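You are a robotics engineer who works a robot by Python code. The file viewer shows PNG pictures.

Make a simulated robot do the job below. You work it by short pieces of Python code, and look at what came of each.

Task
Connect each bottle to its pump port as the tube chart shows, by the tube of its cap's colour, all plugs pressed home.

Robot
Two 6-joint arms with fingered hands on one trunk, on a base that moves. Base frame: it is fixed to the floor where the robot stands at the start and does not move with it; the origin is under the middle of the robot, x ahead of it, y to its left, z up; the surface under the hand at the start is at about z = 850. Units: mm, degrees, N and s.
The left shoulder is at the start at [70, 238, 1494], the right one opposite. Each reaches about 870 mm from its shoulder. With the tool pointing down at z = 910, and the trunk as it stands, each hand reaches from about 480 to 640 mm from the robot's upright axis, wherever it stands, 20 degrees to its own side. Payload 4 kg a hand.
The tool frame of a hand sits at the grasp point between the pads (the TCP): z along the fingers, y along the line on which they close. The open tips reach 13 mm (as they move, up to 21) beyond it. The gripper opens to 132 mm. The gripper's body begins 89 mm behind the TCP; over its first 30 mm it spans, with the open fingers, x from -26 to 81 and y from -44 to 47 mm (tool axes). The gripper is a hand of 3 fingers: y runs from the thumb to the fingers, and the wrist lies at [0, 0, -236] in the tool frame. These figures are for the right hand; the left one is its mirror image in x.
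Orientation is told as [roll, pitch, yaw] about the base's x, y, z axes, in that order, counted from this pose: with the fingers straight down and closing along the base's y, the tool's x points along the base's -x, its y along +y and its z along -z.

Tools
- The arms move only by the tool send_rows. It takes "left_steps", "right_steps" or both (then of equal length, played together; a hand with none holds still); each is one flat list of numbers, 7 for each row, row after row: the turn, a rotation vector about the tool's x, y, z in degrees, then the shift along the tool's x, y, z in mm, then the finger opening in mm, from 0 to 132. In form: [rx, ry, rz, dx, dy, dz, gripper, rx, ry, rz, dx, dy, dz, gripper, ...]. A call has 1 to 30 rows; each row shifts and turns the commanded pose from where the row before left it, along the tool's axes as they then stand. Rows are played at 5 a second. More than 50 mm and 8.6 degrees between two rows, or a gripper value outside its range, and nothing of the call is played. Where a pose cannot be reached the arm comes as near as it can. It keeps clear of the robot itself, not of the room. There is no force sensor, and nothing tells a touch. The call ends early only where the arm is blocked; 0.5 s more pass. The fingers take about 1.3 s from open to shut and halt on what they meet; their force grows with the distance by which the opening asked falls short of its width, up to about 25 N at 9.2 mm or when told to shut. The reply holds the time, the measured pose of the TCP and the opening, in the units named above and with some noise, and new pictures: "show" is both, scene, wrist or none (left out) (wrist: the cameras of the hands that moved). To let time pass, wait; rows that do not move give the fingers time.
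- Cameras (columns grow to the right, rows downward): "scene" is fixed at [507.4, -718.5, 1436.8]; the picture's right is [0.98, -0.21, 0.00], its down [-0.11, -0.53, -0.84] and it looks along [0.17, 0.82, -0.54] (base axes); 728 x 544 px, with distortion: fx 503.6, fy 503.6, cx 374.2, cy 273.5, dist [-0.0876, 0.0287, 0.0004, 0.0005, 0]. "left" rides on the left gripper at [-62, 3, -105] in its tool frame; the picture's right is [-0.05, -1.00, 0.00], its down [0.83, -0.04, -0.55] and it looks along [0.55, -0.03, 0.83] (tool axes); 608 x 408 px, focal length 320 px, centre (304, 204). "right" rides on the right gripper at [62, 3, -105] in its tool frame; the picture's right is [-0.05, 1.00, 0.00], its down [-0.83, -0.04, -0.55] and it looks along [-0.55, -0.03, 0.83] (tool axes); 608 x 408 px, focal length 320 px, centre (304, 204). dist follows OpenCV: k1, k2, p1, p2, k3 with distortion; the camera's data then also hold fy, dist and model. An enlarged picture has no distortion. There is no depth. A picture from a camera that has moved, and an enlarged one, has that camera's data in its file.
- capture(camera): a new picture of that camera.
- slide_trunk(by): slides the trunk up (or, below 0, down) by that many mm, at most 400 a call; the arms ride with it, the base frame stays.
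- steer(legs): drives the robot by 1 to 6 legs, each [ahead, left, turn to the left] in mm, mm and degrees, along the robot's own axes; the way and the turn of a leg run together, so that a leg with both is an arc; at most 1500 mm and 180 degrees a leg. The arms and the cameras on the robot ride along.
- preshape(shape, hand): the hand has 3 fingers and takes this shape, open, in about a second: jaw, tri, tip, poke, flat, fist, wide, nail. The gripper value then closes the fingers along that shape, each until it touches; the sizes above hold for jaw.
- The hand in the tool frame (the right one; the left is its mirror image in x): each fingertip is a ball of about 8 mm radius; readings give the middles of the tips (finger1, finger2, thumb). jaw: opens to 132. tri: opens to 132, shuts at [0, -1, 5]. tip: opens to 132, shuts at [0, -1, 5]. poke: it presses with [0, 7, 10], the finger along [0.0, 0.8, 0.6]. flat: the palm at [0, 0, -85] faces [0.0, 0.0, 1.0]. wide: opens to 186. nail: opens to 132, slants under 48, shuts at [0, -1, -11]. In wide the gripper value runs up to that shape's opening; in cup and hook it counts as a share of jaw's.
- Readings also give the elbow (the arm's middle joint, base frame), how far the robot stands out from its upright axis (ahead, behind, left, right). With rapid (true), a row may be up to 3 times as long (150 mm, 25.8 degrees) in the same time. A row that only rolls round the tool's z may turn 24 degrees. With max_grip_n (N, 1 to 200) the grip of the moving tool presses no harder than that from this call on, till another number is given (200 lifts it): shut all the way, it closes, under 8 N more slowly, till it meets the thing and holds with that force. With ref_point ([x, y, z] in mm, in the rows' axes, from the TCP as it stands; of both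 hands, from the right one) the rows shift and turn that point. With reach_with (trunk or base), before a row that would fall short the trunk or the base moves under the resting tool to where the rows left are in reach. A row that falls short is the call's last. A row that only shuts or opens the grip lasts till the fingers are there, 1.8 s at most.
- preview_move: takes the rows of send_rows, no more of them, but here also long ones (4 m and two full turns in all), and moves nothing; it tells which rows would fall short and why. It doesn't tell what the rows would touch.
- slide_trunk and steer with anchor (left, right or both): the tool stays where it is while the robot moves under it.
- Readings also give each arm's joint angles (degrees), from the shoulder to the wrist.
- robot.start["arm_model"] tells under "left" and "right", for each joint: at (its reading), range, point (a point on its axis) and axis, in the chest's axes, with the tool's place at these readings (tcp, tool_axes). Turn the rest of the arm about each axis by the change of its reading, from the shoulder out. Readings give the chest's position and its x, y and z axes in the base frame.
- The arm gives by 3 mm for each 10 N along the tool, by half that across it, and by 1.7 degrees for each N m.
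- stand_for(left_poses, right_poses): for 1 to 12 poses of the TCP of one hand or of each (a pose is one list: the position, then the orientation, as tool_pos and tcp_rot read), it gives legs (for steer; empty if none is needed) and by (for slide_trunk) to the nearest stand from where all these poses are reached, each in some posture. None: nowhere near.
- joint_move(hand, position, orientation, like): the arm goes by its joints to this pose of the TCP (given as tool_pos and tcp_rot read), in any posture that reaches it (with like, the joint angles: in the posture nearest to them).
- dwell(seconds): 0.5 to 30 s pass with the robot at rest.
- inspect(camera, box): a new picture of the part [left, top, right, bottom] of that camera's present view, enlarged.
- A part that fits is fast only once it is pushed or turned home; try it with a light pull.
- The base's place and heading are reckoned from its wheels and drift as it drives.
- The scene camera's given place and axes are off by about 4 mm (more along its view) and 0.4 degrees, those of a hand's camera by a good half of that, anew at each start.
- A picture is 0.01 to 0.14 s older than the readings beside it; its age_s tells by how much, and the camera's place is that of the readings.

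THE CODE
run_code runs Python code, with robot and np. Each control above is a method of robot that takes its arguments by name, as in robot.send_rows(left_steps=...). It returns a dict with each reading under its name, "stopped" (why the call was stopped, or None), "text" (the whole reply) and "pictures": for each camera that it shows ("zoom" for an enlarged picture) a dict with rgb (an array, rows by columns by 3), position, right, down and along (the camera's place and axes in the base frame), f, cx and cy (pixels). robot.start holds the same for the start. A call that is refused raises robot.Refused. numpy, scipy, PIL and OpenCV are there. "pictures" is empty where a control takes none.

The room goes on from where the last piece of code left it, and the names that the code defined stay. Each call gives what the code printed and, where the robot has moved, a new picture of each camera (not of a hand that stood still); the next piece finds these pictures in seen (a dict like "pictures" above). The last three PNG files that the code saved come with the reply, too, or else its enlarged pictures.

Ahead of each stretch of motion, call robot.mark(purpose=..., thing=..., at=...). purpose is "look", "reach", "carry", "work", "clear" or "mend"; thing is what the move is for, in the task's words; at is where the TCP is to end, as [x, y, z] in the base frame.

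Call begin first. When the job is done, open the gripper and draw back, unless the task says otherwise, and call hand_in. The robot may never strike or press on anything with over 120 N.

Request:
begin()

```text
The code runs in /workdir/runs/start0.
t: 0.0
left_tool_pos: [531.3, 323.5, 1092.0]
left_tcp_rot: [0.0, 0.2, -0.1]
left_gripper_width: 132.2
left_shape: jaw
left_fingertips: [[-11.6, 74.3, 5.2], [12.0, 74.0, 4.9], [0.2, -75.0, 3.5]]
left_joint angles: [24.9, 13.9, 0.0, 89.7, 13.8, -114.5, 89.9]
left_elbow: [226.3, 313.1, 1225.9]
right_tool_pos: [635.4, -120.1, 1202.9]
right_tcp_rot: [0.0, 0.0, -0.1]
right_gripper_width: 131.7
right_shape: jaw
right_fingertips: [[12.0, 73.4, 4.8], [-11.6, 74.2, 5.6], [-0.8, -74.6, 4.4]]
right_joint angles: [53.0, -13.8, 0.0, 62.4, -9.2, -115.7, -82.9]
right_elbow: [335.9, -161.9, 1330.0]
trunk travel left (down, up): [-940.0, 0.0]
robot x, y, heading: [-0.5, -0.2, -0.2]
stands out: [678.0, 235.0, 406.0, 303.0]
chest position: [5.2, 0.2, 1493.9]
chest axes: [[1.0, 0.0, -0.0032], [0.0, 1.0, -0.0007], [0.0032, 0.0007, 1.0]]
at 0 s; pictures: scene, right, left
```

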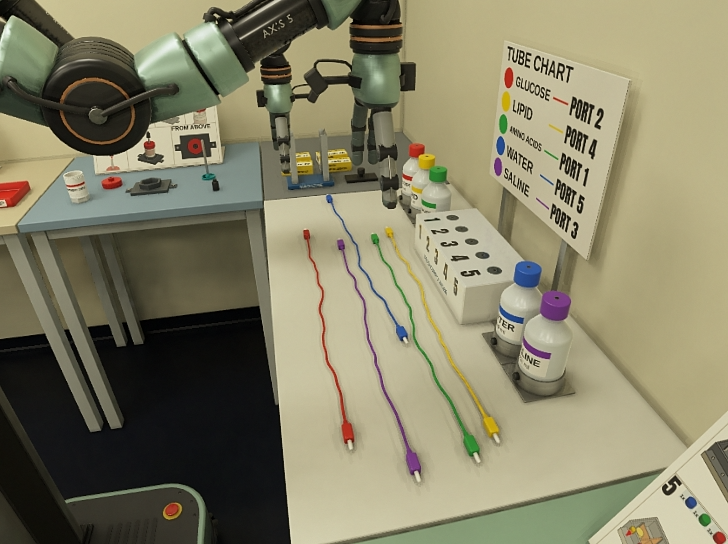

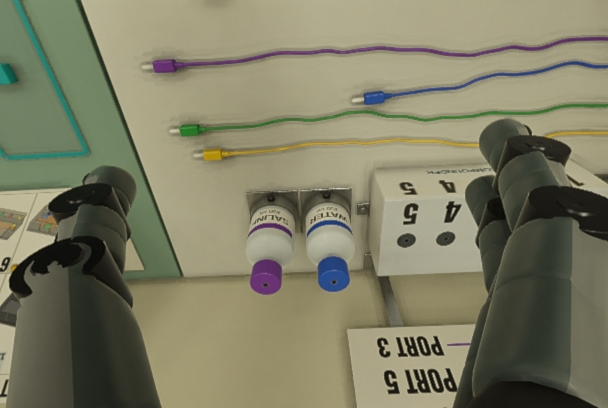

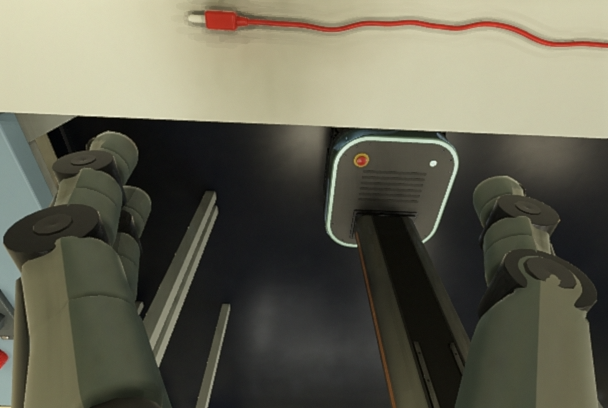

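```python
import os, json
print(robot.start.keys())
print(robot.start['text'])
print(robot.start['arm_model'])
for k,v in robot.start['pictures'].items():
    print(k,{a:(b if a!='rgb' else b.shape) for a,b in v.items()})
from PIL import Image
def zoom(cam,box,name):
    r=robot.inspect(camera=cam,box=box)
    p=r['pictures']['zoom']
    Image.fromarray(p['rgb']).save(name)
    return p
z1=zoom('scene',[480,30,650,270],'z1.png')
z2=zoom('scene',[380,130,600,410],'z2.png')
z3=zoom('scene',[290,170,450,290],'z3.png')
print({a:(b if a!='rgb' else b.shape) for a,b in z1.items()})
```

```text
dict_keys(['stopped', 'text', 't', 'left_tool_pos', 'left_tcp_rot', 'left_gripper_width', 'left_shape', 'left_fingertips', 'left_joint angles', 'left_elbow', 'right_tool_pos', 'right_tcp_rot', 'right_gripper_width', 'right_shape', 'right_fingertips', 'right_joint angles', 'right_elbow', 'trunk travel left (down, up)', 'robot x, y, heading', 'stands out', 'chest position', 'chest axes', 'pictures', 'arm_model'])
t: 0.0
left_tool_pos: [531.3, 323.5, 1092.0]
left_tcp_rot: [0.0, 0.2, -0.1]
left_gripper_width: 132.2
left_shape: jaw
left_fingertips: [[-11.6, 74.3, 5.2], [12.0, 74.0, 4.9], [0.2, -75.0, 3.5]]
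left_joint angles: [24.9, 13.9, 0.0, 89.7, 13.8, -114.5, 89.9]
left_elbow: [226.3, 313.1, 1225.9]
right_tool_pos: [635.4, -120.1, 1202.9]
right_tcp_rot: [0.0, 0.0, -0.1]
right_gripper_width: 131.7
right_shape: jaw
right_fingertips: [[12.0, 73.4, 4.8], [-11.6, 74.2, 5.6], [-0.8, -74.6, 4.4]]
right_joint angles: [53.0, -13.8, 0.0, 62.4, -9.2, -115.7, -82.9]
right_elbow: [335.9, -161.9, 1330.0]
trunk travel left (down, up): [-940.0, 0.0]
robot x, y, heading: [-0.5, -0.2, -0.2]
stands out: [678.0, 235.0, 406.0, 303.0]
chest position: [5.2, 0.2, 1493.9]
chest axes: [[1.0, 0.0, -0.0032], [0.0, 1.0, -0.0007], [0.0032, 0.0007, 1.0]]
{'left': {'at': [24.88, 13.85, 0.0, 89.73, 13.82, -114.49, 89.92], 'range': [[-66.0, 170.0], [-23.0, 147.0], [0.0, 0.0], [2.0, 144.0], [-164.0, 164.0], [-115.0, 115.0], [-172.0, 172.0]], 'point': [[65.1, 166.9, 0.8], [65.1, 236.7, 0.8], [104.7, 259.7, -83.7], [224.1, 313.6, -268.4], [327.9, 320.8, -252.4], [522.6, 321.0, -162.4], [522.9, 321.1, -217.4]], 'axis': [[0.0, -1.0, -0.0007], [0.9058, -0.0003, 0.4236], [0.0, 0.0, 0.0], [0.1014, -0.9708, -0.2175], [-0.9078, -0.0008, -0.4195], [0.0012, -1.0, -0.0007], [-0.0055, -0.0007, 1.0]], 'slides': [False, False, False, False, False, False, False], 'tcp': [523.9, 321.2, -398.7], 'tool_axes': [[-1.0, 0.0002, -0.0055], [0.0002, 1.0, 0.0007], [0.0055, 0.0007, -1.0]]}, 'right': {'at': [52.99, -13.79, 0.0, 62.41, -9.21, -115.74, -82.95], 'range': [[-66.0, 170.0], [-23.0, 147.0], [0.0, 0.0], [2.0, 144.0], [-164.0, 164.0], [-115.0, 115.0], [-172.0, 172.0]], 'point': [[65.1, -168.9, 0.5], [65.1, -238.7, 0.5], [139.9, -215.7, -55.5], [332.3, -162.1, -162.1], [434.5, -144.7, -144.2], [625.7, -121.1, -49.9], [626.1, -121.0, -104.9]], 'axis': [[0.0, -1.0, -0.0007], [-0.5994, 0.0005, -0.8004], [0.0, 0.0, 0.0], [0.1909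, -0.9711, -0.1436], [0.8913, 0.1102, 0.4398], [0.1226, -0.9925, 0.0001], [0.0061, 0.0006, -1.0]], 'slides': [False, False, False, False, False, False, False], 'tcp': [627.2, -120.9, -286.2], 'tool_axes': [[-1.0, 0.0002, -0.0061], [0.0002, 1.0, 0.0006], [0.0061, 0.0006, -1.0]]}}
scene {'position': array([ 507.4, -718.5, 1436.8]), 'right': array([ 0.9782, -0.2074,  0.    ]), 'down': array([-0.1115, -0.526 , -0.8432]), 'along': array([ 0.1749,  0.8248, -0.5376]), 'f': 503.6, 'cx': 374.2, 'cy': 273.5, 'fy': 503.6, 'dist': array([-0.0876,  0.0287,  0.0004,  0.0005,  0.    ]), 'model': 'radial', 'age_s': 0.137, 'rgb': (544, 728, 3)}
right {'position': array([ 573.8, -116.9, 1308. ]), 'right': array([5.200e-02, 9.986e-01, 4.000e-04]), 'down': array([ 0.8301, -0.0434,  0.5559]), 'along': array([ 0.5551, -0.0285, -0.8313]), 'f': 320.3, 'cx': 304.0, 'cy': 204.0, 'age_s': 0.105, 'rgb': (408, 608, 3)}
left {'position': array([ 592. ,  325.5, 1195.8]), 'right': array([ 0.0517, -0.9987,  0.0014]), 'down': array([-0.8301, -0.0421,  0.556 ]), 'along': array([-0.5553, -0.0299, -0.8312]), 'f': 320.3, 'cx': 304.0, 'cy': 204.0, 'age_s': 0.129, 'rgb': (408, 608, 3)}
{'position': array([ 507.4, -718.5, 1436.8]), 'right': array([ 0.9782, -0.2074,  0.    ]), 'down': array([-0.1115, -0.526 , -0.8432]), 'along': array([ 0.1749,  0.8248, -0.5376]), 'f': 1091.1, 'cx': -62.5, 'cy': 550.3, 'age_s': 0.137, 'rgb': (543, 728, 3)}
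at 0 s; pictures: z1.png, z2.png, z3.png
```

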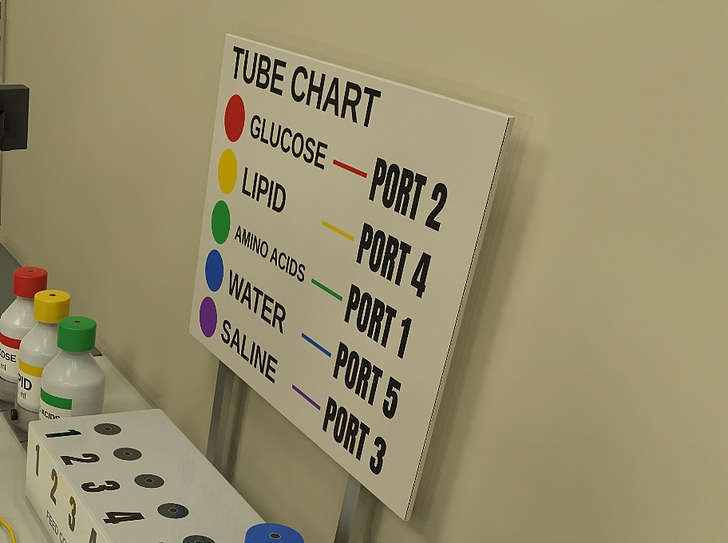

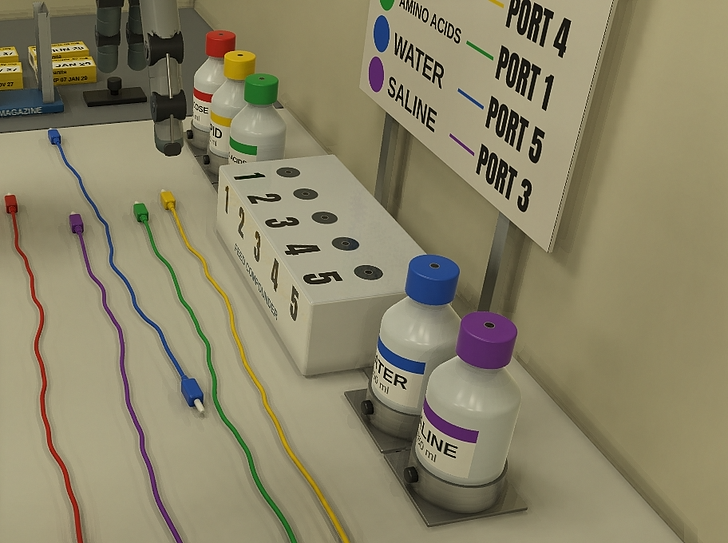

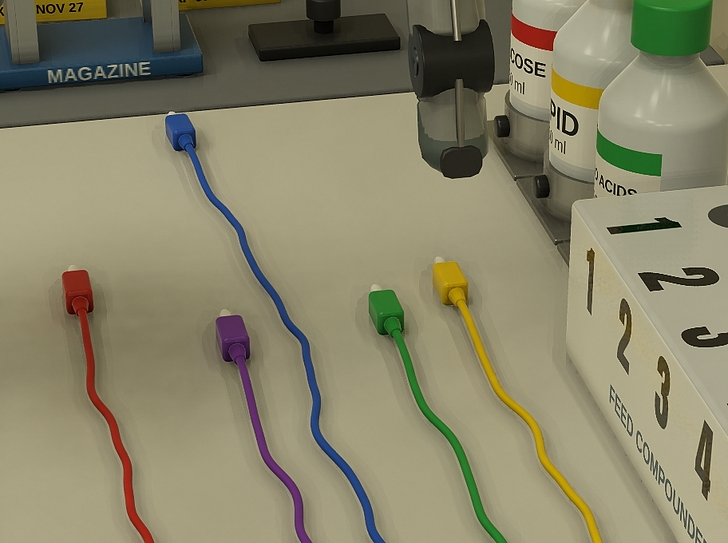

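```python
z4=zoom('scene',[320,390,520,500],'z4.png')
z5=zoom('right',[130,40,250,170],'z5.png')
z6=zoom('left',[170,0,290,60],'z6.png')
```

```text
at 0 s; pictures: z4.png, z5.png, z6.png
```

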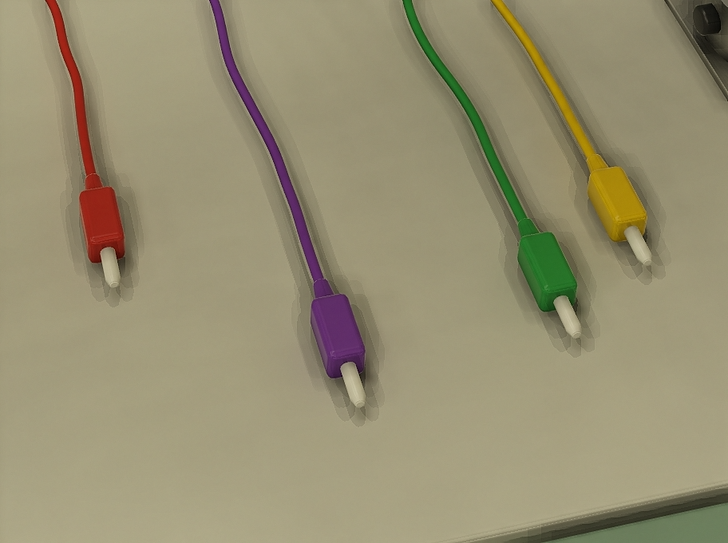

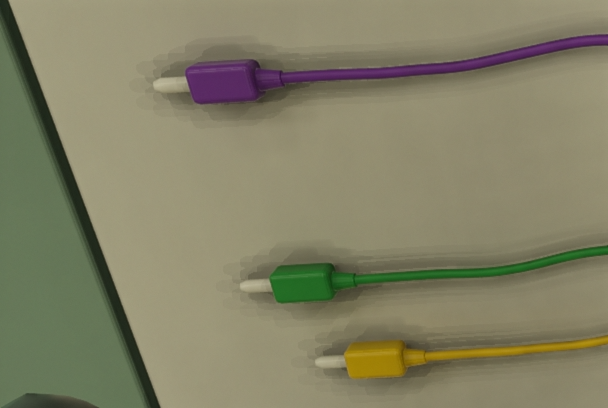

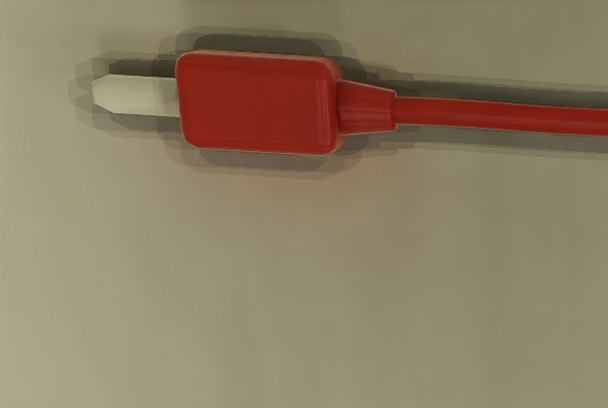

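```python
import cv2
from scipy.spatial.transform import Rotation as Rot
np.set_printoptions(precision=1,suppress=True,linewidth=160)
def ray(p,u,v):
    x=(u-p['cx'])/p['f']; y=(v-p['cy'])/p.get('fy',p['f'])
    if 'dist' in p:
        K=np.array([[p['f'],0,p['cx']],[0,p.get('fy',p['f']),p['cy']],[0,0,1.]])
        x,y=cv2.undistortPoints(np.array([[[u,v]]],float),K,np.array(p['dist'],float))[0,0]
    d=np.array(p['right'])*x+np.array(p['down'])*y+np.array(p['along'])
    return np.array(p['position'],float),d/np.linalg.norm(d)
def onz(p,u,v,z):
    o,d=ray(p,u,v); return o+d*(z-o[2])/d[2]
def proj(p,X):
    X=np.array(X,float)-p['position']
    x=X@p['right']/(X@p['along']); y=X@p['down']/(X@p['along'])
    if 'dist' in p:
        k1,k2,p1,p2,k3=p['dist']; r2=x*x+y*y; s=1+k1*r2+k2*r2*r2+k3*r2**3
        x,y=x*s+2*p1*x*y+p2*(r2+2*x*x), y*s+p1*(r2+2*y*y)+2*p2*x*y
    return np.array([p['cx']+p['f']*x,p['cy']+p.get('fy',p['f'])*y])
def tri(*obs):
    A=np.zeros((3,3)); b=np.zeros(3); rs=[ray(*o) for o in obs]
    for o,d in rs:
        M=np.eye(3)-np.outer(d,d); A+=M; b+=M@o
    X=np.linalg.solve(A,b)
    return X,np.array([np.linalg.norm(np.cross(X-o,d)) for o,d in rs])
S0=robot.start['pictures']['scene']; R0=robot.start['pictures']['right']; L0=robot.start['pictures']['left']
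print('purple tip',tri((z4,361,404),(z5,154,86)))
print('green tip',tri((z4,577,334),(z5,241,286)))
print('yellow tip',tri((z4,648,263),(z5,316,362)))
print('red far',tri((z3,73,266),(z6,95,93)))
z7=zoom('right',[230,170,370,310],'z7.png')
z8=zoom('right',[340,150,490,280],'z8.png')
z9=zoom('scene',[480,240,600,350],'z9.png')
```

```text
purple tip (array([ 649. , -336. ,  853.2]), array([0.8, 0.8]))
green tip (array([ 737.8, -324.3,  853.1]), array([0.4, 0.4]))
yellow tip (array([ 778.5, -298.8,  852.2]), array([0.1, 0.1]))
red far (array([568.3, 431.9, 846.8]), array([4.3, 4.3]))
at 0 s; pictures: z7.png, z8.png, z9.png
```

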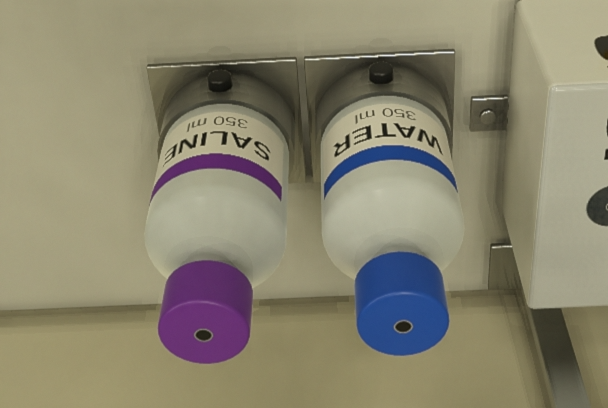

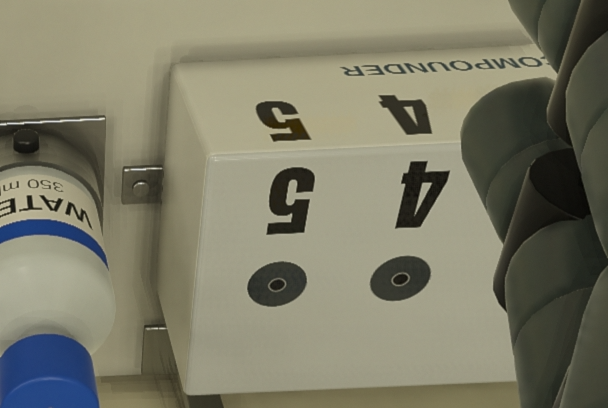

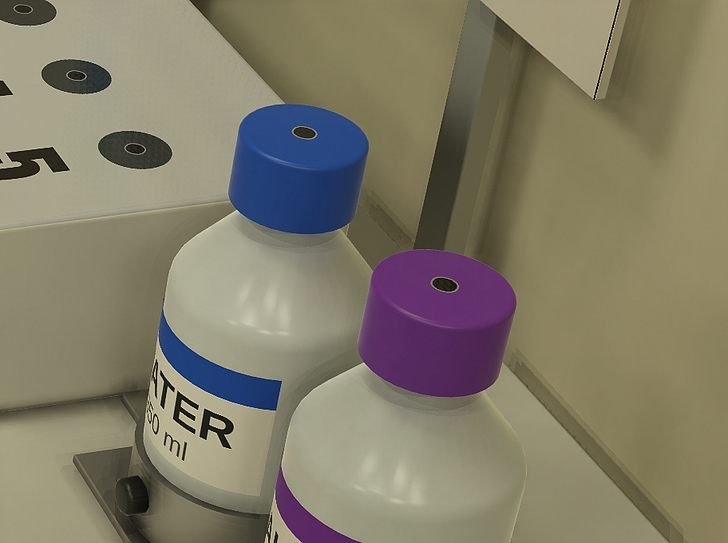

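```python
print('purple cap',tri((z9,444,285),(z7,203,335)))
print('blue cap',tri((z9,304,133),(z7,403,327)))
print('p5',tri((z9,134.5,149),(z8,277,285)))
print('p4',tri((z9,76,76),(z8,400.5,279.5)))
z10=zoom('scene',[385,130,475,200],'z10.png')
z11=zoom('scene',[410,195,530,285],'z11.png')
z12=zoom('scene',[370,300,450,360],'z12.png')
```

```text
purple cap (array([ 897.5, -185.5, 1011.2]), array([1.5, 1.5]))
blue cap (array([ 898.1,  -93.9, 1009.8]), array([1.8, 1.8]))
p5 (array([899. ,  22.9, 931.4]), array([1.7, 1.7]))
p4 (array([899.7,  82.9, 930. ]), array([1.8, 1.8]))
at 0 s; pictures: z10.png, z11.png, z12.png
```

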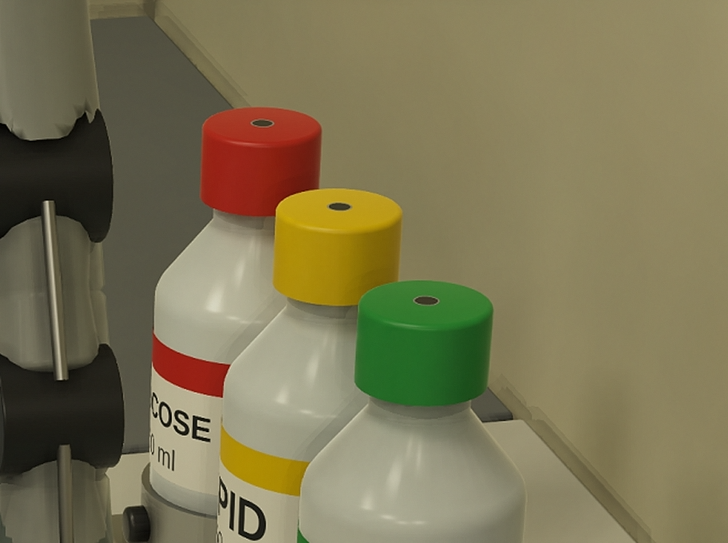

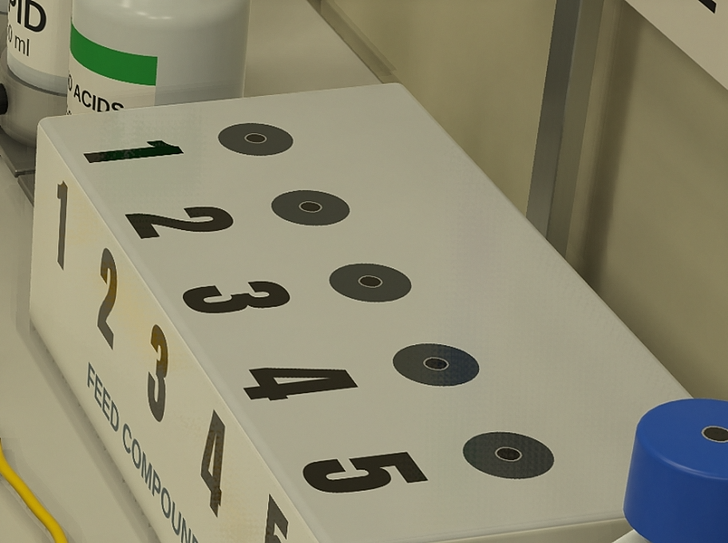

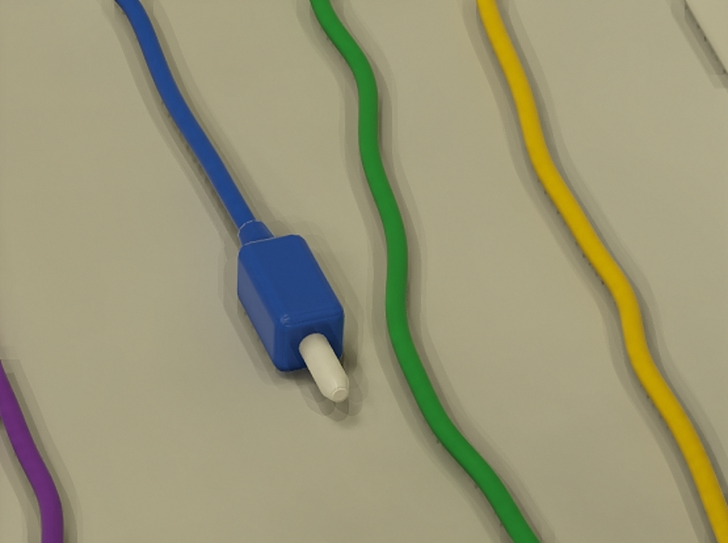

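```python
for n,uv in dict(red=(262,123.5),yellow=(339.5,206.5),green=(426,300.5)).items():
    print(n,onz(z10,*uv,1010), onz(z10,*uv,1013))
for n,uv in {1:(256,138.5),2:(310.5,207),3:(370,281.5),4:(436,364),5:(508,454)}.items():
    print(n,onz(z11,*uv,930),onz(z11,*uv,933))
print('pump top corners',[onz(z11,*uv,930) for uv in [(38,118),(400,83)]],[onz(z8,*uv,930) for uv in [(208,155),(187,394)]])
print('table edge',[onz(S0,*uv,848) for uv in [(264,202),(281,430),(288,540)]],[onz(L0,*uv,848) for uv in [(0,112),(600,137)]])
print('table far corner',[onz(S0,*uv,848) for uv in [(686,446),(660,470),(400,534)]])
print('chart corners', tri((z1,408,519),(R0,347,329)))
# far plugs
for n,(a,b) in dict(red=((73,268),(82,306)),purple=((224,312),(238,354)),green=((376,288),(394,327)),yellow=((440,259),(458,297)),blue=((172,112),(186,142))).items():
    print(n,onz(z3,*a,855),onz(z3,*b,855))
for n,(a,b) in dict(red=((113,286),(94,181)),purple=((361,404),(322,287)),green=((577,334),(528,226)),yellow=((648,263),(596,161))).items():
    print(n,onz(z4,*a,855),onz(z4,*b,855))
print('blue',onz(z12,339,395,855),onz(z12,254,232,855))
print('red far L', [onz(z6,*uv,855) for uv in [(93,93),(180,97),(338,106),(394,111)]],[onz(z6,*uv,862) for uv in [(180,55),(184,147),(332,152),(328,62)]])
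print('purple near R', [onz(z5,*uv,855) for uv in [(154,86),(188,84),(259,80),(281,78)]])
```

```text
red [ 887.7  529.8 1010. ] [ 885.  521. 1013.]
yellow [ 889.   443.1 1010. ] [ 886.3  435.  1013. ]
green [ 890.   355.6 1010. ] [ 887.4  348.1 1013. ]
1 [895.7 253.7 930. ] [893.4 247.9 933. ]
2 [896.2 196.1 930. ] [893.9 190.7 933. ]
3 [896.8 138.7 930. ] [894.5 133.6 933. ]
4 [897.5  80.6 930. ] [895.1  75.9 933. ]
5 [898.1  23.  930. ] [895.8  18.6 933. ]
pump top corners [array([819.7, 288. , 930. ]), array([967.7, 288.7, 930. ])] [array([824.3, -16.5, 930. ]), array([976.1, -14.4, 930. ])]
table edge [array([472.7, 616.4, 848. ]), array([ 475.7, -206.1,  848. ]), array([ 473.4, -377.9,  848. ])] [array([463.7, 651.5, 848. ]), array([469.3, -21.5, 848. ])]
table far corner [array([1044.8, -364.1,  848. ]), array([ 980.1, -390.3,  848. ]), array([ 607.4, -397.7,  848. ])]
chart corners (array([1024.6,  -71.8,  994.9]), array([0.5, 0.5]))
red [571.4 412.1 855. ] [571.9 366.8 855. ]
purple [645.7 344.3 855. ] [646.  297.7 855. ]
green [730.9 354.1 855. ] [731.3 309.2 855. ]
yellow [773.  380.4 855. ] [772.3 334.7 855. ]
blue [653.  613.2 855. ] [655.5 565.9 855. ]
red [ 569.8 -267.8  855. ] [ 570.9 -215.1  855. ]
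purple [ 649.4 -337.1  855. ] [ 649.  -285.1  855. ]
green [ 737.6 -325.5  855. ] [ 737.6 -273.9  855. ]
yellow [ 777.3 -300.7  855. ] [ 777.4 -248.1  855. ]
blue [706.  -63.8 855. ] [702.3 -10.8 855. ]
red far L [array([564.6, 430.4, 855. ]), array([564.8, 414.6, 855. ]), array([564.8, 386. , 855. ]), array([564.5, 375.8, 855. ])] [array([571.8, 412. , 862. ]), array([557.4, 413. , 862. ]), array([558. , 386.3, 862. ]), array([572.1, 386.1, 862. ])]
purple near R [array([ 647.9, -335. ,  855. ]), array([ 647.9, -320.4,  855. ]), array([ 647.9, -290.1,  855. ]), array([ 647.6, -280.7,  855. ])]
at 0 s; pictures: none, as the robot has not moved
```

```python
h1=zoom('scene',[290,20,450,220],'h1.png')
h2=zoom('scene',[345,120,425,215],'h2.png')
h3=zoom('scene',[240,40,330,185],'h3.png')
```

```text
at 0 s; pictures: h1.png, h2.png, h3.png
```

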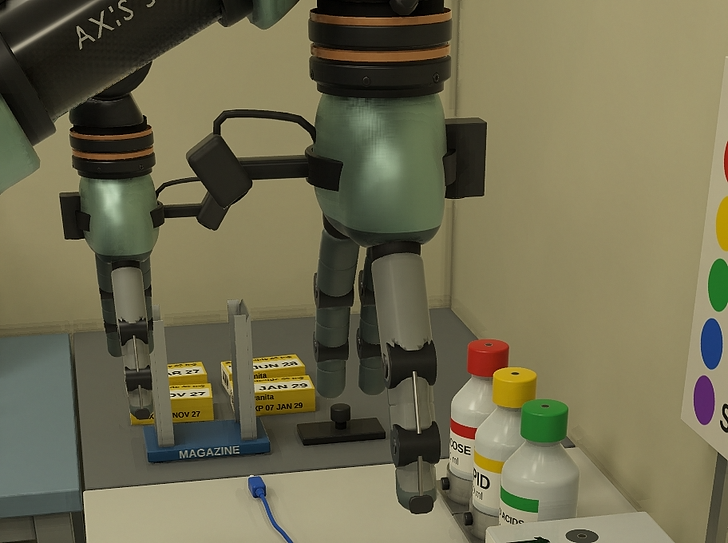

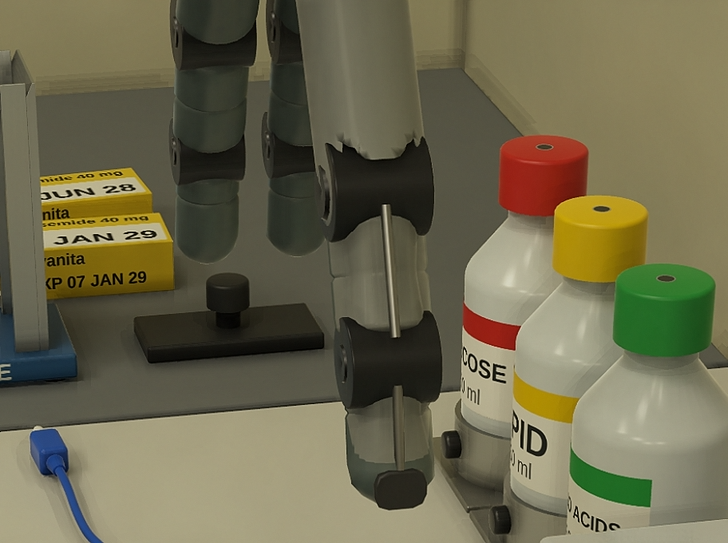

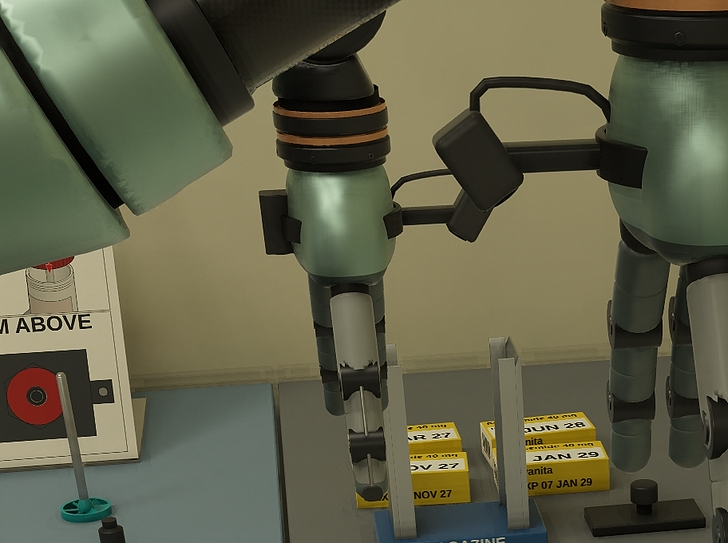

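```python
from scipy.optimize import least_squares
AM=robot.start['arm_model']
R_ZERO=np.array([[-1,0,0],[0,1,0],[0,0,-1.]])
def rpy2R(rpy): return Rot.from_euler('xyz',rpy,degrees=True).as_matrix()@R_ZERO
def R2rpy(R): return Rot.from_matrix(R@R_ZERO.T).as_euler('xyz',degrees=True)
IDX=[0,1,3,4,5,6]
def rodr(a,t):
    K=np.array([[0,-a[2],a[1]],[a[2],0,-a[0]],[-a[1],a[0],0]]); return np.eye(3)+np.sin(t)*K+(1-np.cos(t))*K@K
MOD={}
for h in AM:
    m=AM[h]; MOD[h]=dict(at=np.array(m['at']),pt=np.array(m['point']),ax=[np.array(a)/(np.linalg.norm(a) or 1) for a in m['axis']],tcp=np.array(m['tcp']),R=Rot.from_matrix(np.array(m['tool_axes']).T).as_matrix(),rng=np.array(m['range']))
def fk(h,q,full=False):
    m=MOD[h]; R=np.eye(3); t=np.zeros(3); pts=[]; axs=[]
    for k,i in enumerate(IDX):
        pts.append(R@m['pt'][i]+t); axs.append(R@m['ax'][i])
        Ri=rodr(m['ax'][i],np.radians(q[k]-m['at'][i]))
        t=R@(m['pt'][i]-Ri@m['pt'][i])+t; R=R@Ri
    p=R@m['tcp']+t
    return (p,R@m['R'],np.array(pts),np.array(axs)) if full else (p,R@m['R'])
def chest(bx,by,bh,dz):
    Rc=rodr([0,0,1],np.radians(bh)); return np.array([bx,by,1494+dz])+Rc@np.array([7,0,0]),Rc
def ik(h,p,R,q0,st,lim=False,it=40):
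    c,Rc=chest(*st); p=Rc.T@(np.array(p)-c); R=Rc.T@R; q=np.array(q0,float)
    lo=MOD[h]['rng'][IDX,0]; hi=MOD[h]['rng'][IDX,1]
    for _ in range(it):
        pp,RR,pts,axs=fk(h,q,True)
        e=np.r_[(p-pp)/200,Rot.from_matrix(R@RR.T).as_rotvec()]
        if np.linalg.norm(e)<1e-4: break
        J=np.vstack([np.cross(axs,pp-pts).T/200,axs.T])
        dq=np.linalg.solve(J.T@J+1e-4*np.eye(6),J.T@e); n=np.abs(dq).max()
        if n>0.35: dq*=0.35/n
        q+=np.degrees(dq)
        if lim: q=np.clip(q,lo,hi)
    marg=np.minimum(q-lo,hi-q)
    return q,np.linalg.norm(e),marg
Q0={h:MOD[h]['at'][IDX] for h in MOD}
for h in MOD: print(h,fk(h,Q0[h])[0]+chest(0,0,0,0)[0], ik(h,robot.start[h+'_tool_pos'],rpy2R(robot.start[h+'_tcp_rot']),Q0[h],(0,0,0,0)))
def toolR(h,camdir,z):
    z=np.array(z,float); z/=np.linalg.norm(z); x=np.array(camdir,float); x=x-z*(x@z); x/=np.linalg.norm(x)
    if h=='left': x=-x
    return np.c_[x,np.cross(z,x),z]
def pickR(h,az,th):   # az: heading of the pin; camera on the tube's side
    a=np.array([np.cos(np.radians(az)),np.sin(np.radians(az)),0]); t=np.radians(th)
    return toolR(h,-a,a*np.sin(t)+np.array([0,0,-np.cos(t)]))
def insR(h,az,th):    # az: heading of the fingers
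    a=np.array([np.cos(np.radians(az)),np.sin(np.radians(az)),0]); t=np.radians(th)
    return toolR(h,[0,0,1],a*np.cos(t)+np.array([0,0,-np.sin(t)]))
near=dict(red=(570,-237),purple=(648,-305),green=(737,-295),yellow=(777,-270),blue=(704,-33))
far=dict(red=(565,400),purple=(640,332),green=(725,343),yellow=(767,370),blue=(647,603))
for st in [(120,140,0,-100),(120,140,0,-200),(150,140,0,-100),(100,140,0,-150)]:
    print(st)
    for n,p in near.items(): 
        q,e,m=ik('right',[*p,860],pickR('right',-90,10),[40,10,70,0,-90,-160],st); print(' R',n,q,round(e,3),m.min().round(0))
    for n,p in far.items(): 
        q,e,m=ik('left',[*p,860],pickR('left',90,10),[40,10,70,0,-90,0],st); print(' L',n,q,round(e,3),m.min().round(0))
```

```text
left [ 530.9  321.2 1095.3] (array([  25.1,   14. ,   88.6,   13.9, -114.2,   89.6]), np.float64(6.35749013644982e-08), array([ 91.1,  37. ,  55.4, 150.1,   0.8,  82.4]))
right [ 634.2 -120.9 1207.8] (array([  53.2,  -13.7,   61.1,   -9. , -115. ,  -82.6]), np.float64(1.959029566464011e-07), array([116.8,   9.3,  59.1, 155. ,   0. ,  89.4]))
(120, 140, 0, -100)
 R red [  5.7  16.1  89.7   6.  -95.4  -1.1] 0.0 20.0
 R purple [ 23.   19.9  64.    8.3 -87.1  -8.2] 0.0 28.0
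 R green [ 59.9  13.9   1.8  -3.2 -60.5 -10.8] 0.02 -0.0
 R yellow [ 49.8  10.9  25.1  -2.1 -73.9  -9.5] 0.171 23.0
 R blue [ 34.6 -11.2  48.9 -19.2 -85.7   8.2] 0.0 12.0
 L red [  4.6  -3.1  93.3 -13.2 -97.9  -1.6] 0.0 17.0
 L purple [ 19.1 -11.2  72.9 -20.5 -93.1   2.8] 0.0 12.0
 L green [ 39.9  -7.4  40.7 -15.8 -82.2   7.2] 0.0 16.0
 L yellow [ 47.2  -4.2  29.9 -12.8 -78.    6. ] 0.062 19.0
 L blue [ 23.7  21.9  61.7  10.1 -85.7  -9.6] 0.0 29.0
(120, 140, 0, -200)
 R red [   8.4   20.8  103.9   11.4 -112.1    1.2] 0.0 3.0
 R purple [  23.6   24.2   80.2   12.5 -103.8   -6.7] 0.0 11.0
 R green [ 43.7  16.6  50.2   2.  -93.2 -11.3] 0.0 22.0
 R yellow [ 57.   12.3  27.2  -3.3 -83.2  -9.9] 0.0 25.0
 R blue [  33.8  -13.2   68.1  -21.5 -103.3    2.7] 0.0 10.0
 L red [   8.1   -4.   107.4  -15.4 -115.1   -6.1] 0.0 -0.0
 L purple [  21.1  -13.8   88.1  -24.1 -109.2   -3. ] 0.0 6.0
 L green [  37.8   -8.7   62.5  -17.1 -101.2    2.2] 0.0 14.0
 L yellow [ 48.3  -4.8  44.5 -13.2 -93.6   2.9] 0.0 18.0
 L blue [  23.9   26.6   78.3   14.7 -102.4   -7.6] 0.0 13.0
(150, 140, 0, -100)
 R red [  0.   17.9  95.9   7.8 -96.    0.8] 0.0 19.0
 R purple [ 16.3  22.   72.8  11.  -89.4  -6.3] 0.0 26.0
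 R green [ 38.4  15.6  41.1   2.3 -79.  -10.1] 0.0 36.0
 R yellow [ 56.9  11.6   8.7  -3.8 -64.6  -8.4] 0.071 7.0
 R blue [ 26.9 -12.3  61.  -20.9 -89.7   6.1] 0.0 11.0
 L red [ -0.8  -3.4  99.3 -13.5 -98.5  -2.1] 0.0 17.0
 L purple [ 13.2 -12.4  80.9 -22.1 -94.8   1.1] 0.0 11.0
 L green [ 31.2  -8.2  55.2 -16.9 -87.7   5.2] 0.0 15.0
 L yellow [ 43.5  -4.6  34.7 -13.5 -79.4   5.8] 0.0 18.0
 L blue [ 16.8  24.1  70.7  13.1 -88.   -7.5] 0.0 27.0
(100, 140, 0, -150)
 R red [  10.1   17.    93.1    6.9 -103.2   -1.4] 0.0 12.0
 R purple [ 26.9  20.6  67.1   8.3 -94.   -8.7] 0.0 21.0
 R green [ 56.7  14.3  17.8  -2.2 -73.4 -11.3] 0.0 16.0
 R yellow [ 55.   11.   24.2  -3.  -78.1 -10.1] 0.156 22.0
 R blue [ 38.3 -11.4  51.9 -18.9 -92.1   6.7] 0.0 12.0
 L red [   9.2   -3.3   96.7  -13.7 -105.8   -3.2] 0.0 9.0
 L purple [  23.3  -11.6   75.9  -20.9 -100.     1.1] 0.0 11.0
 L green [ 43.4  -7.6  43.9 -15.4 -88.7   5.8] 0.0 15.0
 L yellow [ 55.5  -4.2  22.8 -12.3 -79.4   6. ] 0.053 19.0
 L blue [ 27.5  22.6  64.9  10.1 -92.6 -10. ] 0.0 22.0
at 0 s; pictures: none, as the robot has not moved
```

```python
sock={'purple':(898,-185,1010),'blue':(898,-94,1010),5:(898,23,930),4:(898,83,930),3:(898,143,930),2:(898,203,930),1:(898,263,930),'green':(898,380,1010),'yellow':(898,471,1010),'red':(898,563,1010)}
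jobs=[('right','yellow',4),('left','yellow','yellow'),('right','green',1),('left','green','green'),('left','blue',5),('right','blue','blue'),('left','purple',3),('right','purple','purple'),('right','red',2),('left','red','red')]
from scipy.spatial.transform import Slerp
def track(h,p0,R0_,p1,R1,q,st,n=20,lift=80):
    sl=Slerp([0,1],Rot.from_matrix([R0_,R1])); qs=[];worst=1e9;em=0
    for t in np.linspace(0,1,n):
        p=np.array(p0)*(1-t)+np.array(p1)*t+np.array([0,0,lift*np.sin(np.pi*t)])
        q,e,m=ik(h,p,sl(t).as_matrix(),q,st); qs.append(q); worst=min(worst,m.min()); em=max(em,e)
    qs=np.array(qs); return qs,worst,em
for st in [(150,140,0,-160)]:
  for h,c,s in jobs:
    pp=[*(near if h=='right' else far)[c],860]; Rp=pickR(h,-90 if h=='right' else 90,10)
    q,e,m=ik(h,pp,Rp,[40,10,70,0,-90,0],st)
    print(h,c,s,'pick',q,round(e,3))
    for az in [-15,0,15,30,45,60]:
        a=az if h=='right' else -az
        qs,w,em=track(h,pp,Rp,np.array(sock[s])+[0,0,20],insR(h,a,10),q,st)
        print('    ',az,qs[-1],'marg',round(w),'err',round(em,3),'minpitch',np.abs(qs[:,4]).min().round(0))
```

```text
right yellow 4 pick [ 46.3  12.9  39.3  -1.1 -84.9  -9.2] 0.0
     -15 [  30.2  -24.7   41.2 -116.2  -33.5  191.8] marg -20 err 0.0 minpitch 23.0
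     0 [  22.6  -20.4   56.1 -103.8  -11.2  176.7] marg -5 err 0.0 minpitch 11.0
     15 [ 21.8 -14.   60.4  54.8  -8.6  21. ] marg 9 err 0.0 minpitch 9.0
     30 [ 25.9  -7.2  56.2  76.1 -25.8   3.3] marg 16 err 0.0 minpitch 26.0
     45 [ 35.4  -1.7  41.3  87.9 -42.9  -8.5] marg 21 err 0.0 minpitch 43.0
     60 [ 44.6   1.7  27.5  90.  -58.8 -14.9] marg 20 err 0.079 minpitch 59.0
left yellow yellow pick [ 40.1  -5.1  51.8 -13.8 -92.7   2.7] 0.0
     -15 [ 19.4   4.8  80.6 -30.6 -24.7 125.3] marg 18 err 0.0 minpitch 25.0
     0 [ 18.4  13.5  80.4  19.7 -19.4  83.3] marg 18 err 0.0 minpitch 19.0
     15 [ 21.1  20.6  73.7  71.7 -26.1  36.9] marg 17 err 0.0 minpitch 26.0
     30 [ 28.9  24.5  59.4  95.8 -43.4  11.9] marg 16 err 0.0 minpitch 43.0
     45 [ 46.8  25.   28.8 100.9 -65.9  -7.5] marg 15 err 0.0 minpitch 66.0
     60 [ 56.1  24.2  15.8  96.5 -86.9 -13.8] marg 14 err 0.407 minpitch 83.0
right green 1 pick [ 35.8  17.3  56.1   4.1 -91.5 -10. ] 0.0
     -15 [  55.3  -33.1   -4.2 -122.7  -63.   208.6] marg -37 err 0.552 minpitch 29.0
     0 [  55.9  -31.1   -6.4 -137.   -44.9  220.5] marg -49 err 0.193 minpitch 17.0
     15 [  56.7  -27.5   -7.5 -159.4  -31.8  238.8] marg -67 err 0.02 minpitch 4.0
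     30 [ 41.3 -23.2  23.4 130.1 -13.5 -60.6] marg 0 err 0.0 minpitch 13.0
     45 [ 41.8 -18.1  27.3  90.8 -25.1 -22.2] marg 5 err 0.071 minpitch 25.0
     60 [ 45.6 -13.2  24.8  83.  -39.6 -15.4] marg 10 err 0.206 minpitch 40.0
left green green pick [ 30.5  -9.2  67.1 -18.  -98.5   2.1] 0.0
     -15 [ 19.6  -8.1  80.  -47.7 -25.7 130. ] marg 14 err 0.0 minpitch 26.0
     0 [ 17.9   0.5  83.1   0.6 -21.1  89.9] marg 14 err 0.0 minpitch 21.0
     15 [ 19.6   9.   79.8  49.1 -25.7  49.5] marg 13 err 0.0 minpitch 26.0
     30 [ 25.2  15.2  69.8  79.6 -38.5  22.8] marg 12 err 0.0 minpitch 38.0
     45 [ 36.   18.1  51.3  93.3 -56.5   5.3] marg 10 err 0.0 minpitch 57.0
     60 [ 56.7  18.1  15.1  93.9 -76.8 -14.6] marg 9 err 0.124 minpitch 76.0
left blue 5 pick [ 16.6  27.5  80.9  16.6 -97.8  -5.7] 0.0
     -15 [  47.9  -33.2    7.3 -123.6  -58.8  203.1] marg -31 err 0.56 minpitch 27.0
     0 [  49.9  -31.     3.6 -136.3  -41.   215.6] marg -44 err 0.196 minpitch 16.0
     15 [  44.7  -27.6   14.  -157.2  -21.4  230.5] marg -59 err 0.0 minpitch 4.0
     30 [ 39.2 -22.7  27.5 120.3 -12.9 -51. ] marg 0 err 0.0 minpitch 13.0
     45 [ 52.4 -16.9   6.8 112.4 -29.2 -43.1] marg 5 err 0.1 minpitch 29.0
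     60 [ 42.8 -13.2  30.5  79.5 -40.1 -10.9] marg 9 err 0.181 minpitch 40.0
right blue blue pick [  26.6  -13.8   72.1  -22.6 -100.     2.6] 0.0
     -15 [ 19.6  -9.2  79.8 -49.3 -25.7 130.5] marg 9 err 0.0 minpitch 26.0
     0 [ 17.9  -0.7  83.1  -0.9 -21.2  90.2] marg 9 err 0.0 minpitch 21.0
     15 [ 19.6   7.9  80.1  47.3 -25.8  50.2] marg 9 err 0.0 minpitch 26.0
     30 [ 25.   14.3  70.5  78.1 -38.2  23.6] marg 9 err 0.0 minpitch 38.0
     45 [ 35.5  17.4  52.5  92.3 -55.9   6.1] marg 9 err 0.0 minpitch 56.0
     60 [ 52.   17.7  24.3  94.  -75.6  -9.9] marg 7 err 0.074 minpitch 76.0
left purple 3 pick [  14.   -14.3   90.4  -24.6 -104.4   -2.7] 0.0
     -15 [  45.8  -27.6   12.  -123.8  -46.   208. ] marg -36 err 0.0 minpitch 25.0
     0 [  26.8  -24.7   46.7 -120.8  -17.   191.8] marg -20 err 0.0 minpitch 12.0
     15 [ 24.2 -19.2  54.4  64.7  -3.8   7.1] marg 4 err 0.0 minpitch 4.0
     30 [ 27.4 -12.6  52.2  75.3 -21.9  -0.3] marg 8 err 0.0 minpitch 22.0
     45 [ 36.6  -6.8  38.6  86.2 -38.8 -10.4] marg 7 err 0.0 minpitch 39.0
     60 [ 47.9  -2.8  20.9  90.  -54.3 -18.7] marg 5 err 0.087 minpitch 54.0
right purple purple pick [ 16.4  25.1  82.8  14.2 -99.3  -4.8] 0.0
     -15 [ 19.4   3.8  80.8 -31.9 -25.  125.4] marg 16 err 0.0 minpitch 25.0
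     0 [ 18.3  12.5  80.9  17.8 -19.7  84.2] marg 15 err 0.0 minpitch 20.0
     15 [ 20.9  19.8  74.5  69.4 -26.   38.4] marg 15 err 0.0 minpitch 26.0
     30 [ 28.4  23.9  60.7  94.4 -42.8  13.1] marg 14 err 0.0 minpitch 43.0
     45 [ 45.   24.6  32.4 100.5 -64.8  -5.7] marg 13 err 0.0 minpitch 65.0
     60 [ 68.6  23.4  -7.1  92.  -87.1 -25.4] marg -9 err 0.328 minpitch 84.0
right red 2 pick [   1.1   21.4  105.    11.8 -106.     2.8] 0.0
     -15 [  35.   -31.7   30.  -123.9  -45.7  195.4] marg -23 err 0.246 minpitch 25.0
     0 [  40.6  -28.7   20.2 -133.9  -31.1  209.2] marg -37 err 0.0 minpitch 15.0
     15 [ 30.2 -24.7  41.3  17.3   6.2  51.6] marg -2 err 0.0 minpitch 6.0
     30 [ 31.7 -18.8  42.6  84.7 -15.9 -14.4] marg 4 err 0.0 minpitch 16.0
     45 [ 41.3 -12.9  28.6  90.5 -33.1 -19.2] marg 6 err 0.0 minpitch 33.0
     60 [ 49.   -8.4  18.6  88.7 -47.3 -20.2] marg 4 err 0.13 minpitch 47.0
left red red pick [   0.8   -4.1  108.5  -14.9 -108.9   -4.9] 0.0
     -15 [ 20.5  17.2  76.1 -15.9 -20.5 122.4] marg 5 err 0.0 minpitch 20.0
     0 [ 20.4  24.8  72.5  49.5 -16.3  63.3] marg 4 err 0.0 minpitch 16.0
     15 [ 25.5  29.6  61.3  96.  -30.4  17.9] marg 3 err 0.0 minpitch 30.0
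     30 [ 39.3  30.9  37.5 107.  -53.6  -2.5] marg 2 err 0.0 minpitch 54.0
     45 [ 47.7  30.4  25.8 104.9 -76.2  -7.9] marg 1 err 0.304 minpitch 75.0
     60 [  60.3   29.     7.1   95.9 -101.6  -15.8] marg 1 err 0.862 minpitch 89.0
at 0 s; pictures: none, as the robot has not moved
```

```python
TH=7
def evalst(st,verbose=False):
    worst=1e9
    for h,c,s in jobs:
        pp=[*(near if h=='right' else far)[c],868]; Rp=pickR(h,-90 if h=='right' else 90,TH)
        q,e,m=ik(h,pp,Rp,[40,10,70,0,-90,0],st); w=min(m.min(),(q[2]-15)/2) if e<1e-3 else -50
        q2,e2,m2=ik(h,np.array(pp)+[0,0,70],Rp,q,st); w=min(w,m2.min()+3)
        best=None
        for az in [20,25,30,35,40,45]:
            a=az if h=='right' else -az
            qq,ee,mm=ik(h,np.array(sock[s])+[0,0,22],insR(h,a,TH),[30,0,55,80,-35,0],st)
            sc=min(mm.min(),(qq[2]-15)/2,(abs(qq[4])-15)) if ee<1e-3 else -50
            if best is None or sc>best[0]+1: best=(sc,az,qq)
        if verbose: print(h,c,s,'pick',q,round(w),'ins',best[1],best[2],round(best[0]))
        worst=min(worst,w,best[0])
    return worst
for x in [150,170,190,210]:
    print(x,[round(evalst((x,143,0,dz)),1) for dz in [-60,-80,-100,-120,-140,-160]])
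evalst((185,143,0,-100),True)
```

```text
150 [-50, -50, -50, -50, -50, np.float64(-5.8)]
170 [-50, -50, -50, -50, np.float64(-2.6), np.float64(-6.4)]
190 [-50, -50, -50, np.float64(0.9), np.float64(-2.9), np.float64(-6.7)]
210 [-50, -50, np.float64(3.2), np.float64(1.0), np.float64(-2.9), np.float64(-6.9)]
right yellow 4 pick [ 38.5  14.8  43.    4.6 -81.5  -9.9] 14 ins 35 [ 25.2  -4.4  44.1 104.8 -33.4 -26.8] 15
left yellow yellow pick [ 32.   -4.3  56.3 -10.6 -88.9   2.5] 17 ins 25 [ 19.   22.6  62.2 108.8 -35.2  -1.7] 20
right green 1 pick [ 28.7  19.3  57.2   9.9 -86.4 -10. ] 19 ins 20 [  49.   -24.5   -6.7  185.2  -37.9 -111.3] -50
left green green pick [ 22.9  -8.3  69.9 -14.6 -93.5   2.4] 13 ins 35 [ 21.3  15.8  62.2 100.2 -42.1  -0.2] 24
left blue 5 pick [  9.4  28.8  80.3  21.4 -90.5  -4.7] 17 ins 20 [  49.1  -24.4   -6.8  185.   -38.  -111. ] -50
right blue blue pick [ 18.9 -12.2  74.8 -18.6 -94.6   2.6] 11 ins 35 [ 21.2  15.7  62.5  99.9 -42.    0. ] 24
left purple 3 pick [  6.6 -12.9  91.2 -19.9 -97.8  -1.2] 9 ins 35 [ 27.3 -10.1  39.3 107.4 -29.9 -34. ] 12
right purple purple pick [  9.2  27.2  81.7  19.8 -91.6  -4. ] 16 ins 25 [ 18.9  22.5  62.5 108.4 -35.   -1.4] 20
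right red 2 pick [ -6.7  23.9 103.1  16.8 -96.1   4.6] 12 ins 30 [ 30.4 -17.4  30.8 127.7 -23.2 -58.3] 6
left red red pick [  -6.9   -2.   107.4   -9.1 -100.6   -1.9] 5 ins 20 [ 22.4  29.3  51.9 120.5 -37.7  -9.3] 18
at 0 s; pictures: none, as the robot has not moved
```

```python
b1=zoom('scene',[0,300,330,544],'b1.png')
b2=zoom('left',[280,100,520,290],'b2.png')
print('estop',tri((S0,172,510),(L0,361,160)))
for z in [200,250,300]:
    print(z,[onz(L0,*uv,z) for uv in [(390,137),(330,170),(457,165),(326,235)]],[onz(S0,*uv,z) for uv in [(208,530),(170,485)]])
print('leg',onz(S0,277,403,0))
for st in [(190,190,0,-130),(190,70,0,-130),(170,190,0,-150)]:
    print(st); evalst(st,True)
```

```text
estop (array([142.7, 112.7, 241.1]), array([4.9, 4.9]))
200 [array([205.3,  21.4, 200. ]), array([ 74. , 206.4, 200. ]), array([ 115.8, -230.8,  200. ]), array([-217.8,  194.1,  200. ])] [array([234.1,  63. , 200. ]), array([121.3, 219.9, 200. ])]
250 [array([224.7,  36.7, 250. ]), array([100. , 212.3, 250. ]), array([ 139.7, -202.9,  250. ]), array([-177.1,  200.7,  250. ])] [array([245.2,  31.4, 250. ]), array([137. , 181.9, 250. ])]
300 [array([244.2,  51.9, 300. ]), array([126.1, 218.3, 300. ]), array([ 163.6, -175. ,  300. ]), array([-136.5,  207.3,  300. ])] [array([256.2,  -0.2, 300. ]), array([152.6, 144. , 300. ])]
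leg [422.7 665.9  -0. ]
(190, 190, 0, -130)
right yellow 4 pick [ 38.7  20.1  46.    8.7 -85.1 -13.3] 15 ins 35 [ 20.5   0.3  57.4  95.1 -35.  -10.8] 20
left yellow yellow pick [ 31.1 -10.   62.3 -15.5 -94.4   4.1] 12 ins 35 [ 20.9  22.   65.7 102.1 -44.    4.8] 25
right green 1 pick [ 29.5  25.2  58.5  14.9 -89.  -12.9] 18 ins 45 [ 32.5 -14.2  35.5  95.8 -34.4 -26.6] 9
left green green pick [ 22.6 -15.   74.  -20.9 -97.8   3.2] 8 ins 40 [ 21.2  13.   69.   91.3 -45.2   8.3] 27
left blue 5 pick [  7.6  25.3  91.   18.3 -98.7  -0.6] 9 ins 20 [  37.1  -29.5   17.6  187.3  -24.7 -120.6] -50
right blue blue pick [  17.8   -6.6   83.1  -13.5 -101.2   -0.6] 5 ins 35 [ 20.9  22.1  65.6 102.2 -44.1   4.8] 25
left purple 3 pick [   6.1  -22.3   94.3  -29.6 -100.    -2.9] 0 ins 45 [ 30.4 -11.7  39.9  93.4 -36.5 -22.1] 11
right purple purple pick [  9.1  35.4  82.1  27.9 -92.3  -4.9] 17 ins 25 [ 19.   29.   63.8 110.9 -37.3   2.6] 22
right red 2 pick [ -8.5  36.7 105.   29.3 -94.9   8.4] 17 ins 45 [ 28.7  -8.6  43.6  92.3 -38.8 -18.6] 14
left red red pick [  -7.4  -14.1  112.2  -21.5 -103.6   -7.1] 3 ins 25 [ 19.1  28.9  63.7 111.  -37.3   2.5] 22
(190, 70, 0, -130)
right yellow 4 pick [ 33.2   8.3  59.4  -0.1 -92.4  -4.5] 14 ins 45 [ 28.7  -8.6  43.6  92.3 -38.8 -18.6] 14
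left yellow yellow pick [ 30.4   4.1  64.4  -3.5 -94.8  -2.4] 11 ins 25 [ 21.2  31.1  58.6 115.2 -40.4  -1.1] 22
right green 1 pick [ 24.8  12.6  71.6   4.4 -96.4  -4.8] 10 ins 20 [  34.6  -31.    21.6  191.2  -23.4 -127.2] -50
left green green pick [ 21.6   1.   77.9  -6.1 -99.7  -1.4] 7 ins 30 [ 18.9  24.   67.5 103.6 -39.2   6. ] 24
left blue 5 pick [ 10.5  39.1  76.3  31.4 -89.   -8.5] 21 ins 45 [ 30.4 -11.7  39.9  93.4 -36.5 -22.1] 11
right blue blue pick [ 19.5 -22.6  75.6 -28.4 -96.9   4.7] 0 ins 40 [ 20.7   9.7  70.7  86.9 -44.   10. ] 28
left purple 3 pick [   6.2   -0.7   98.6   -7.9 -104.9   -2. ] 1 ins 35 [ 20.7  -3.2  57.   92.8 -33.1 -11.5] 18
right purple purple pick [   7.6   19.1   93.7   12.1 -101.4   -0.2] 5 ins 35 [ 19.8  19.1  68.9  97.5 -42.2   7.6] 27
right red 2 pick [  -6.3    9.9  111.8    2.9 -105.7    1.8] -1 ins 40 [ 38.1 -20.7  22.  116.8 -26.3 -50.4] 2
left red red pick [  -7.5   16.2  111.9    9.4 -104.3    4.4] 2 ins 20 [ 28.4  35.8  42.1 123.5 -45.9  -9.9] 14
(170, 190, 0, -150)
right yellow 4 pick [ 44.4  19.4  40.3   6.9 -84.9 -14.2] 13 ins 35 [ 23.9   0.3  56.1  92.1 -34.9  -7.1] 20
left yellow yellow pick [ 35.7  -9.6  58.4 -14.8 -95.2   4.5] 11 ins 30 [ 21.8  20.5  68.9  94.9 -38.3  12.4] 23
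right green 1 pick [ 34.4  24.4  54.8  13.1 -90.1 -13.9] 16 ins 45 [ 36.7 -14.   32.4  95.3 -33.9 -24.8] 9
left green green pick [ 27.  -14.5  71.2 -20.1 -99.4   3.6] 8 ins 35 [ 22.3  11.3  71.6  84.1 -40.1  15.4] 25
left blue 5 pick [  11.9   24.6   89.3   17.4 -101.4   -1.7] 6 ins 20 [  36.7  -29.5   23.3  189.2  -19.5 -122.8] -50
right blue blue pick [  22.    -6.3   80.8  -13.3 -103.    -0.6] 4 ins 30 [ 21.8  20.6  68.8  95.  -38.3  12.4] 23
left purple 3 pick [  10.4  -21.7   92.8  -29.  -103.    -2.7] 1 ins 45 [ 34.3 -11.5  37.3  92.3 -36.1 -20. ] 11
right purple purple pick [ 13.7  34.4  80.4  26.5 -95.2  -6.1] 13 ins 25 [ 23.3  28.4  61.8 106.8 -38.2   6. ] 23
right red 2 pick [ -3.9  36.  104.3  29.3 -98.8   7.4] 12 ins 40 [ 28.9 -10.4  46.7  88.9 -32.8 -14.3] 13
left red red pick [  -3.   -13.8  111.5  -21.8 -107.3   -7.5] -1 ins 25 [ 23.3  28.3  61.7 106.8 -38.2   6. ] 23
at 0 s; pictures: b1.png, b2.png
```

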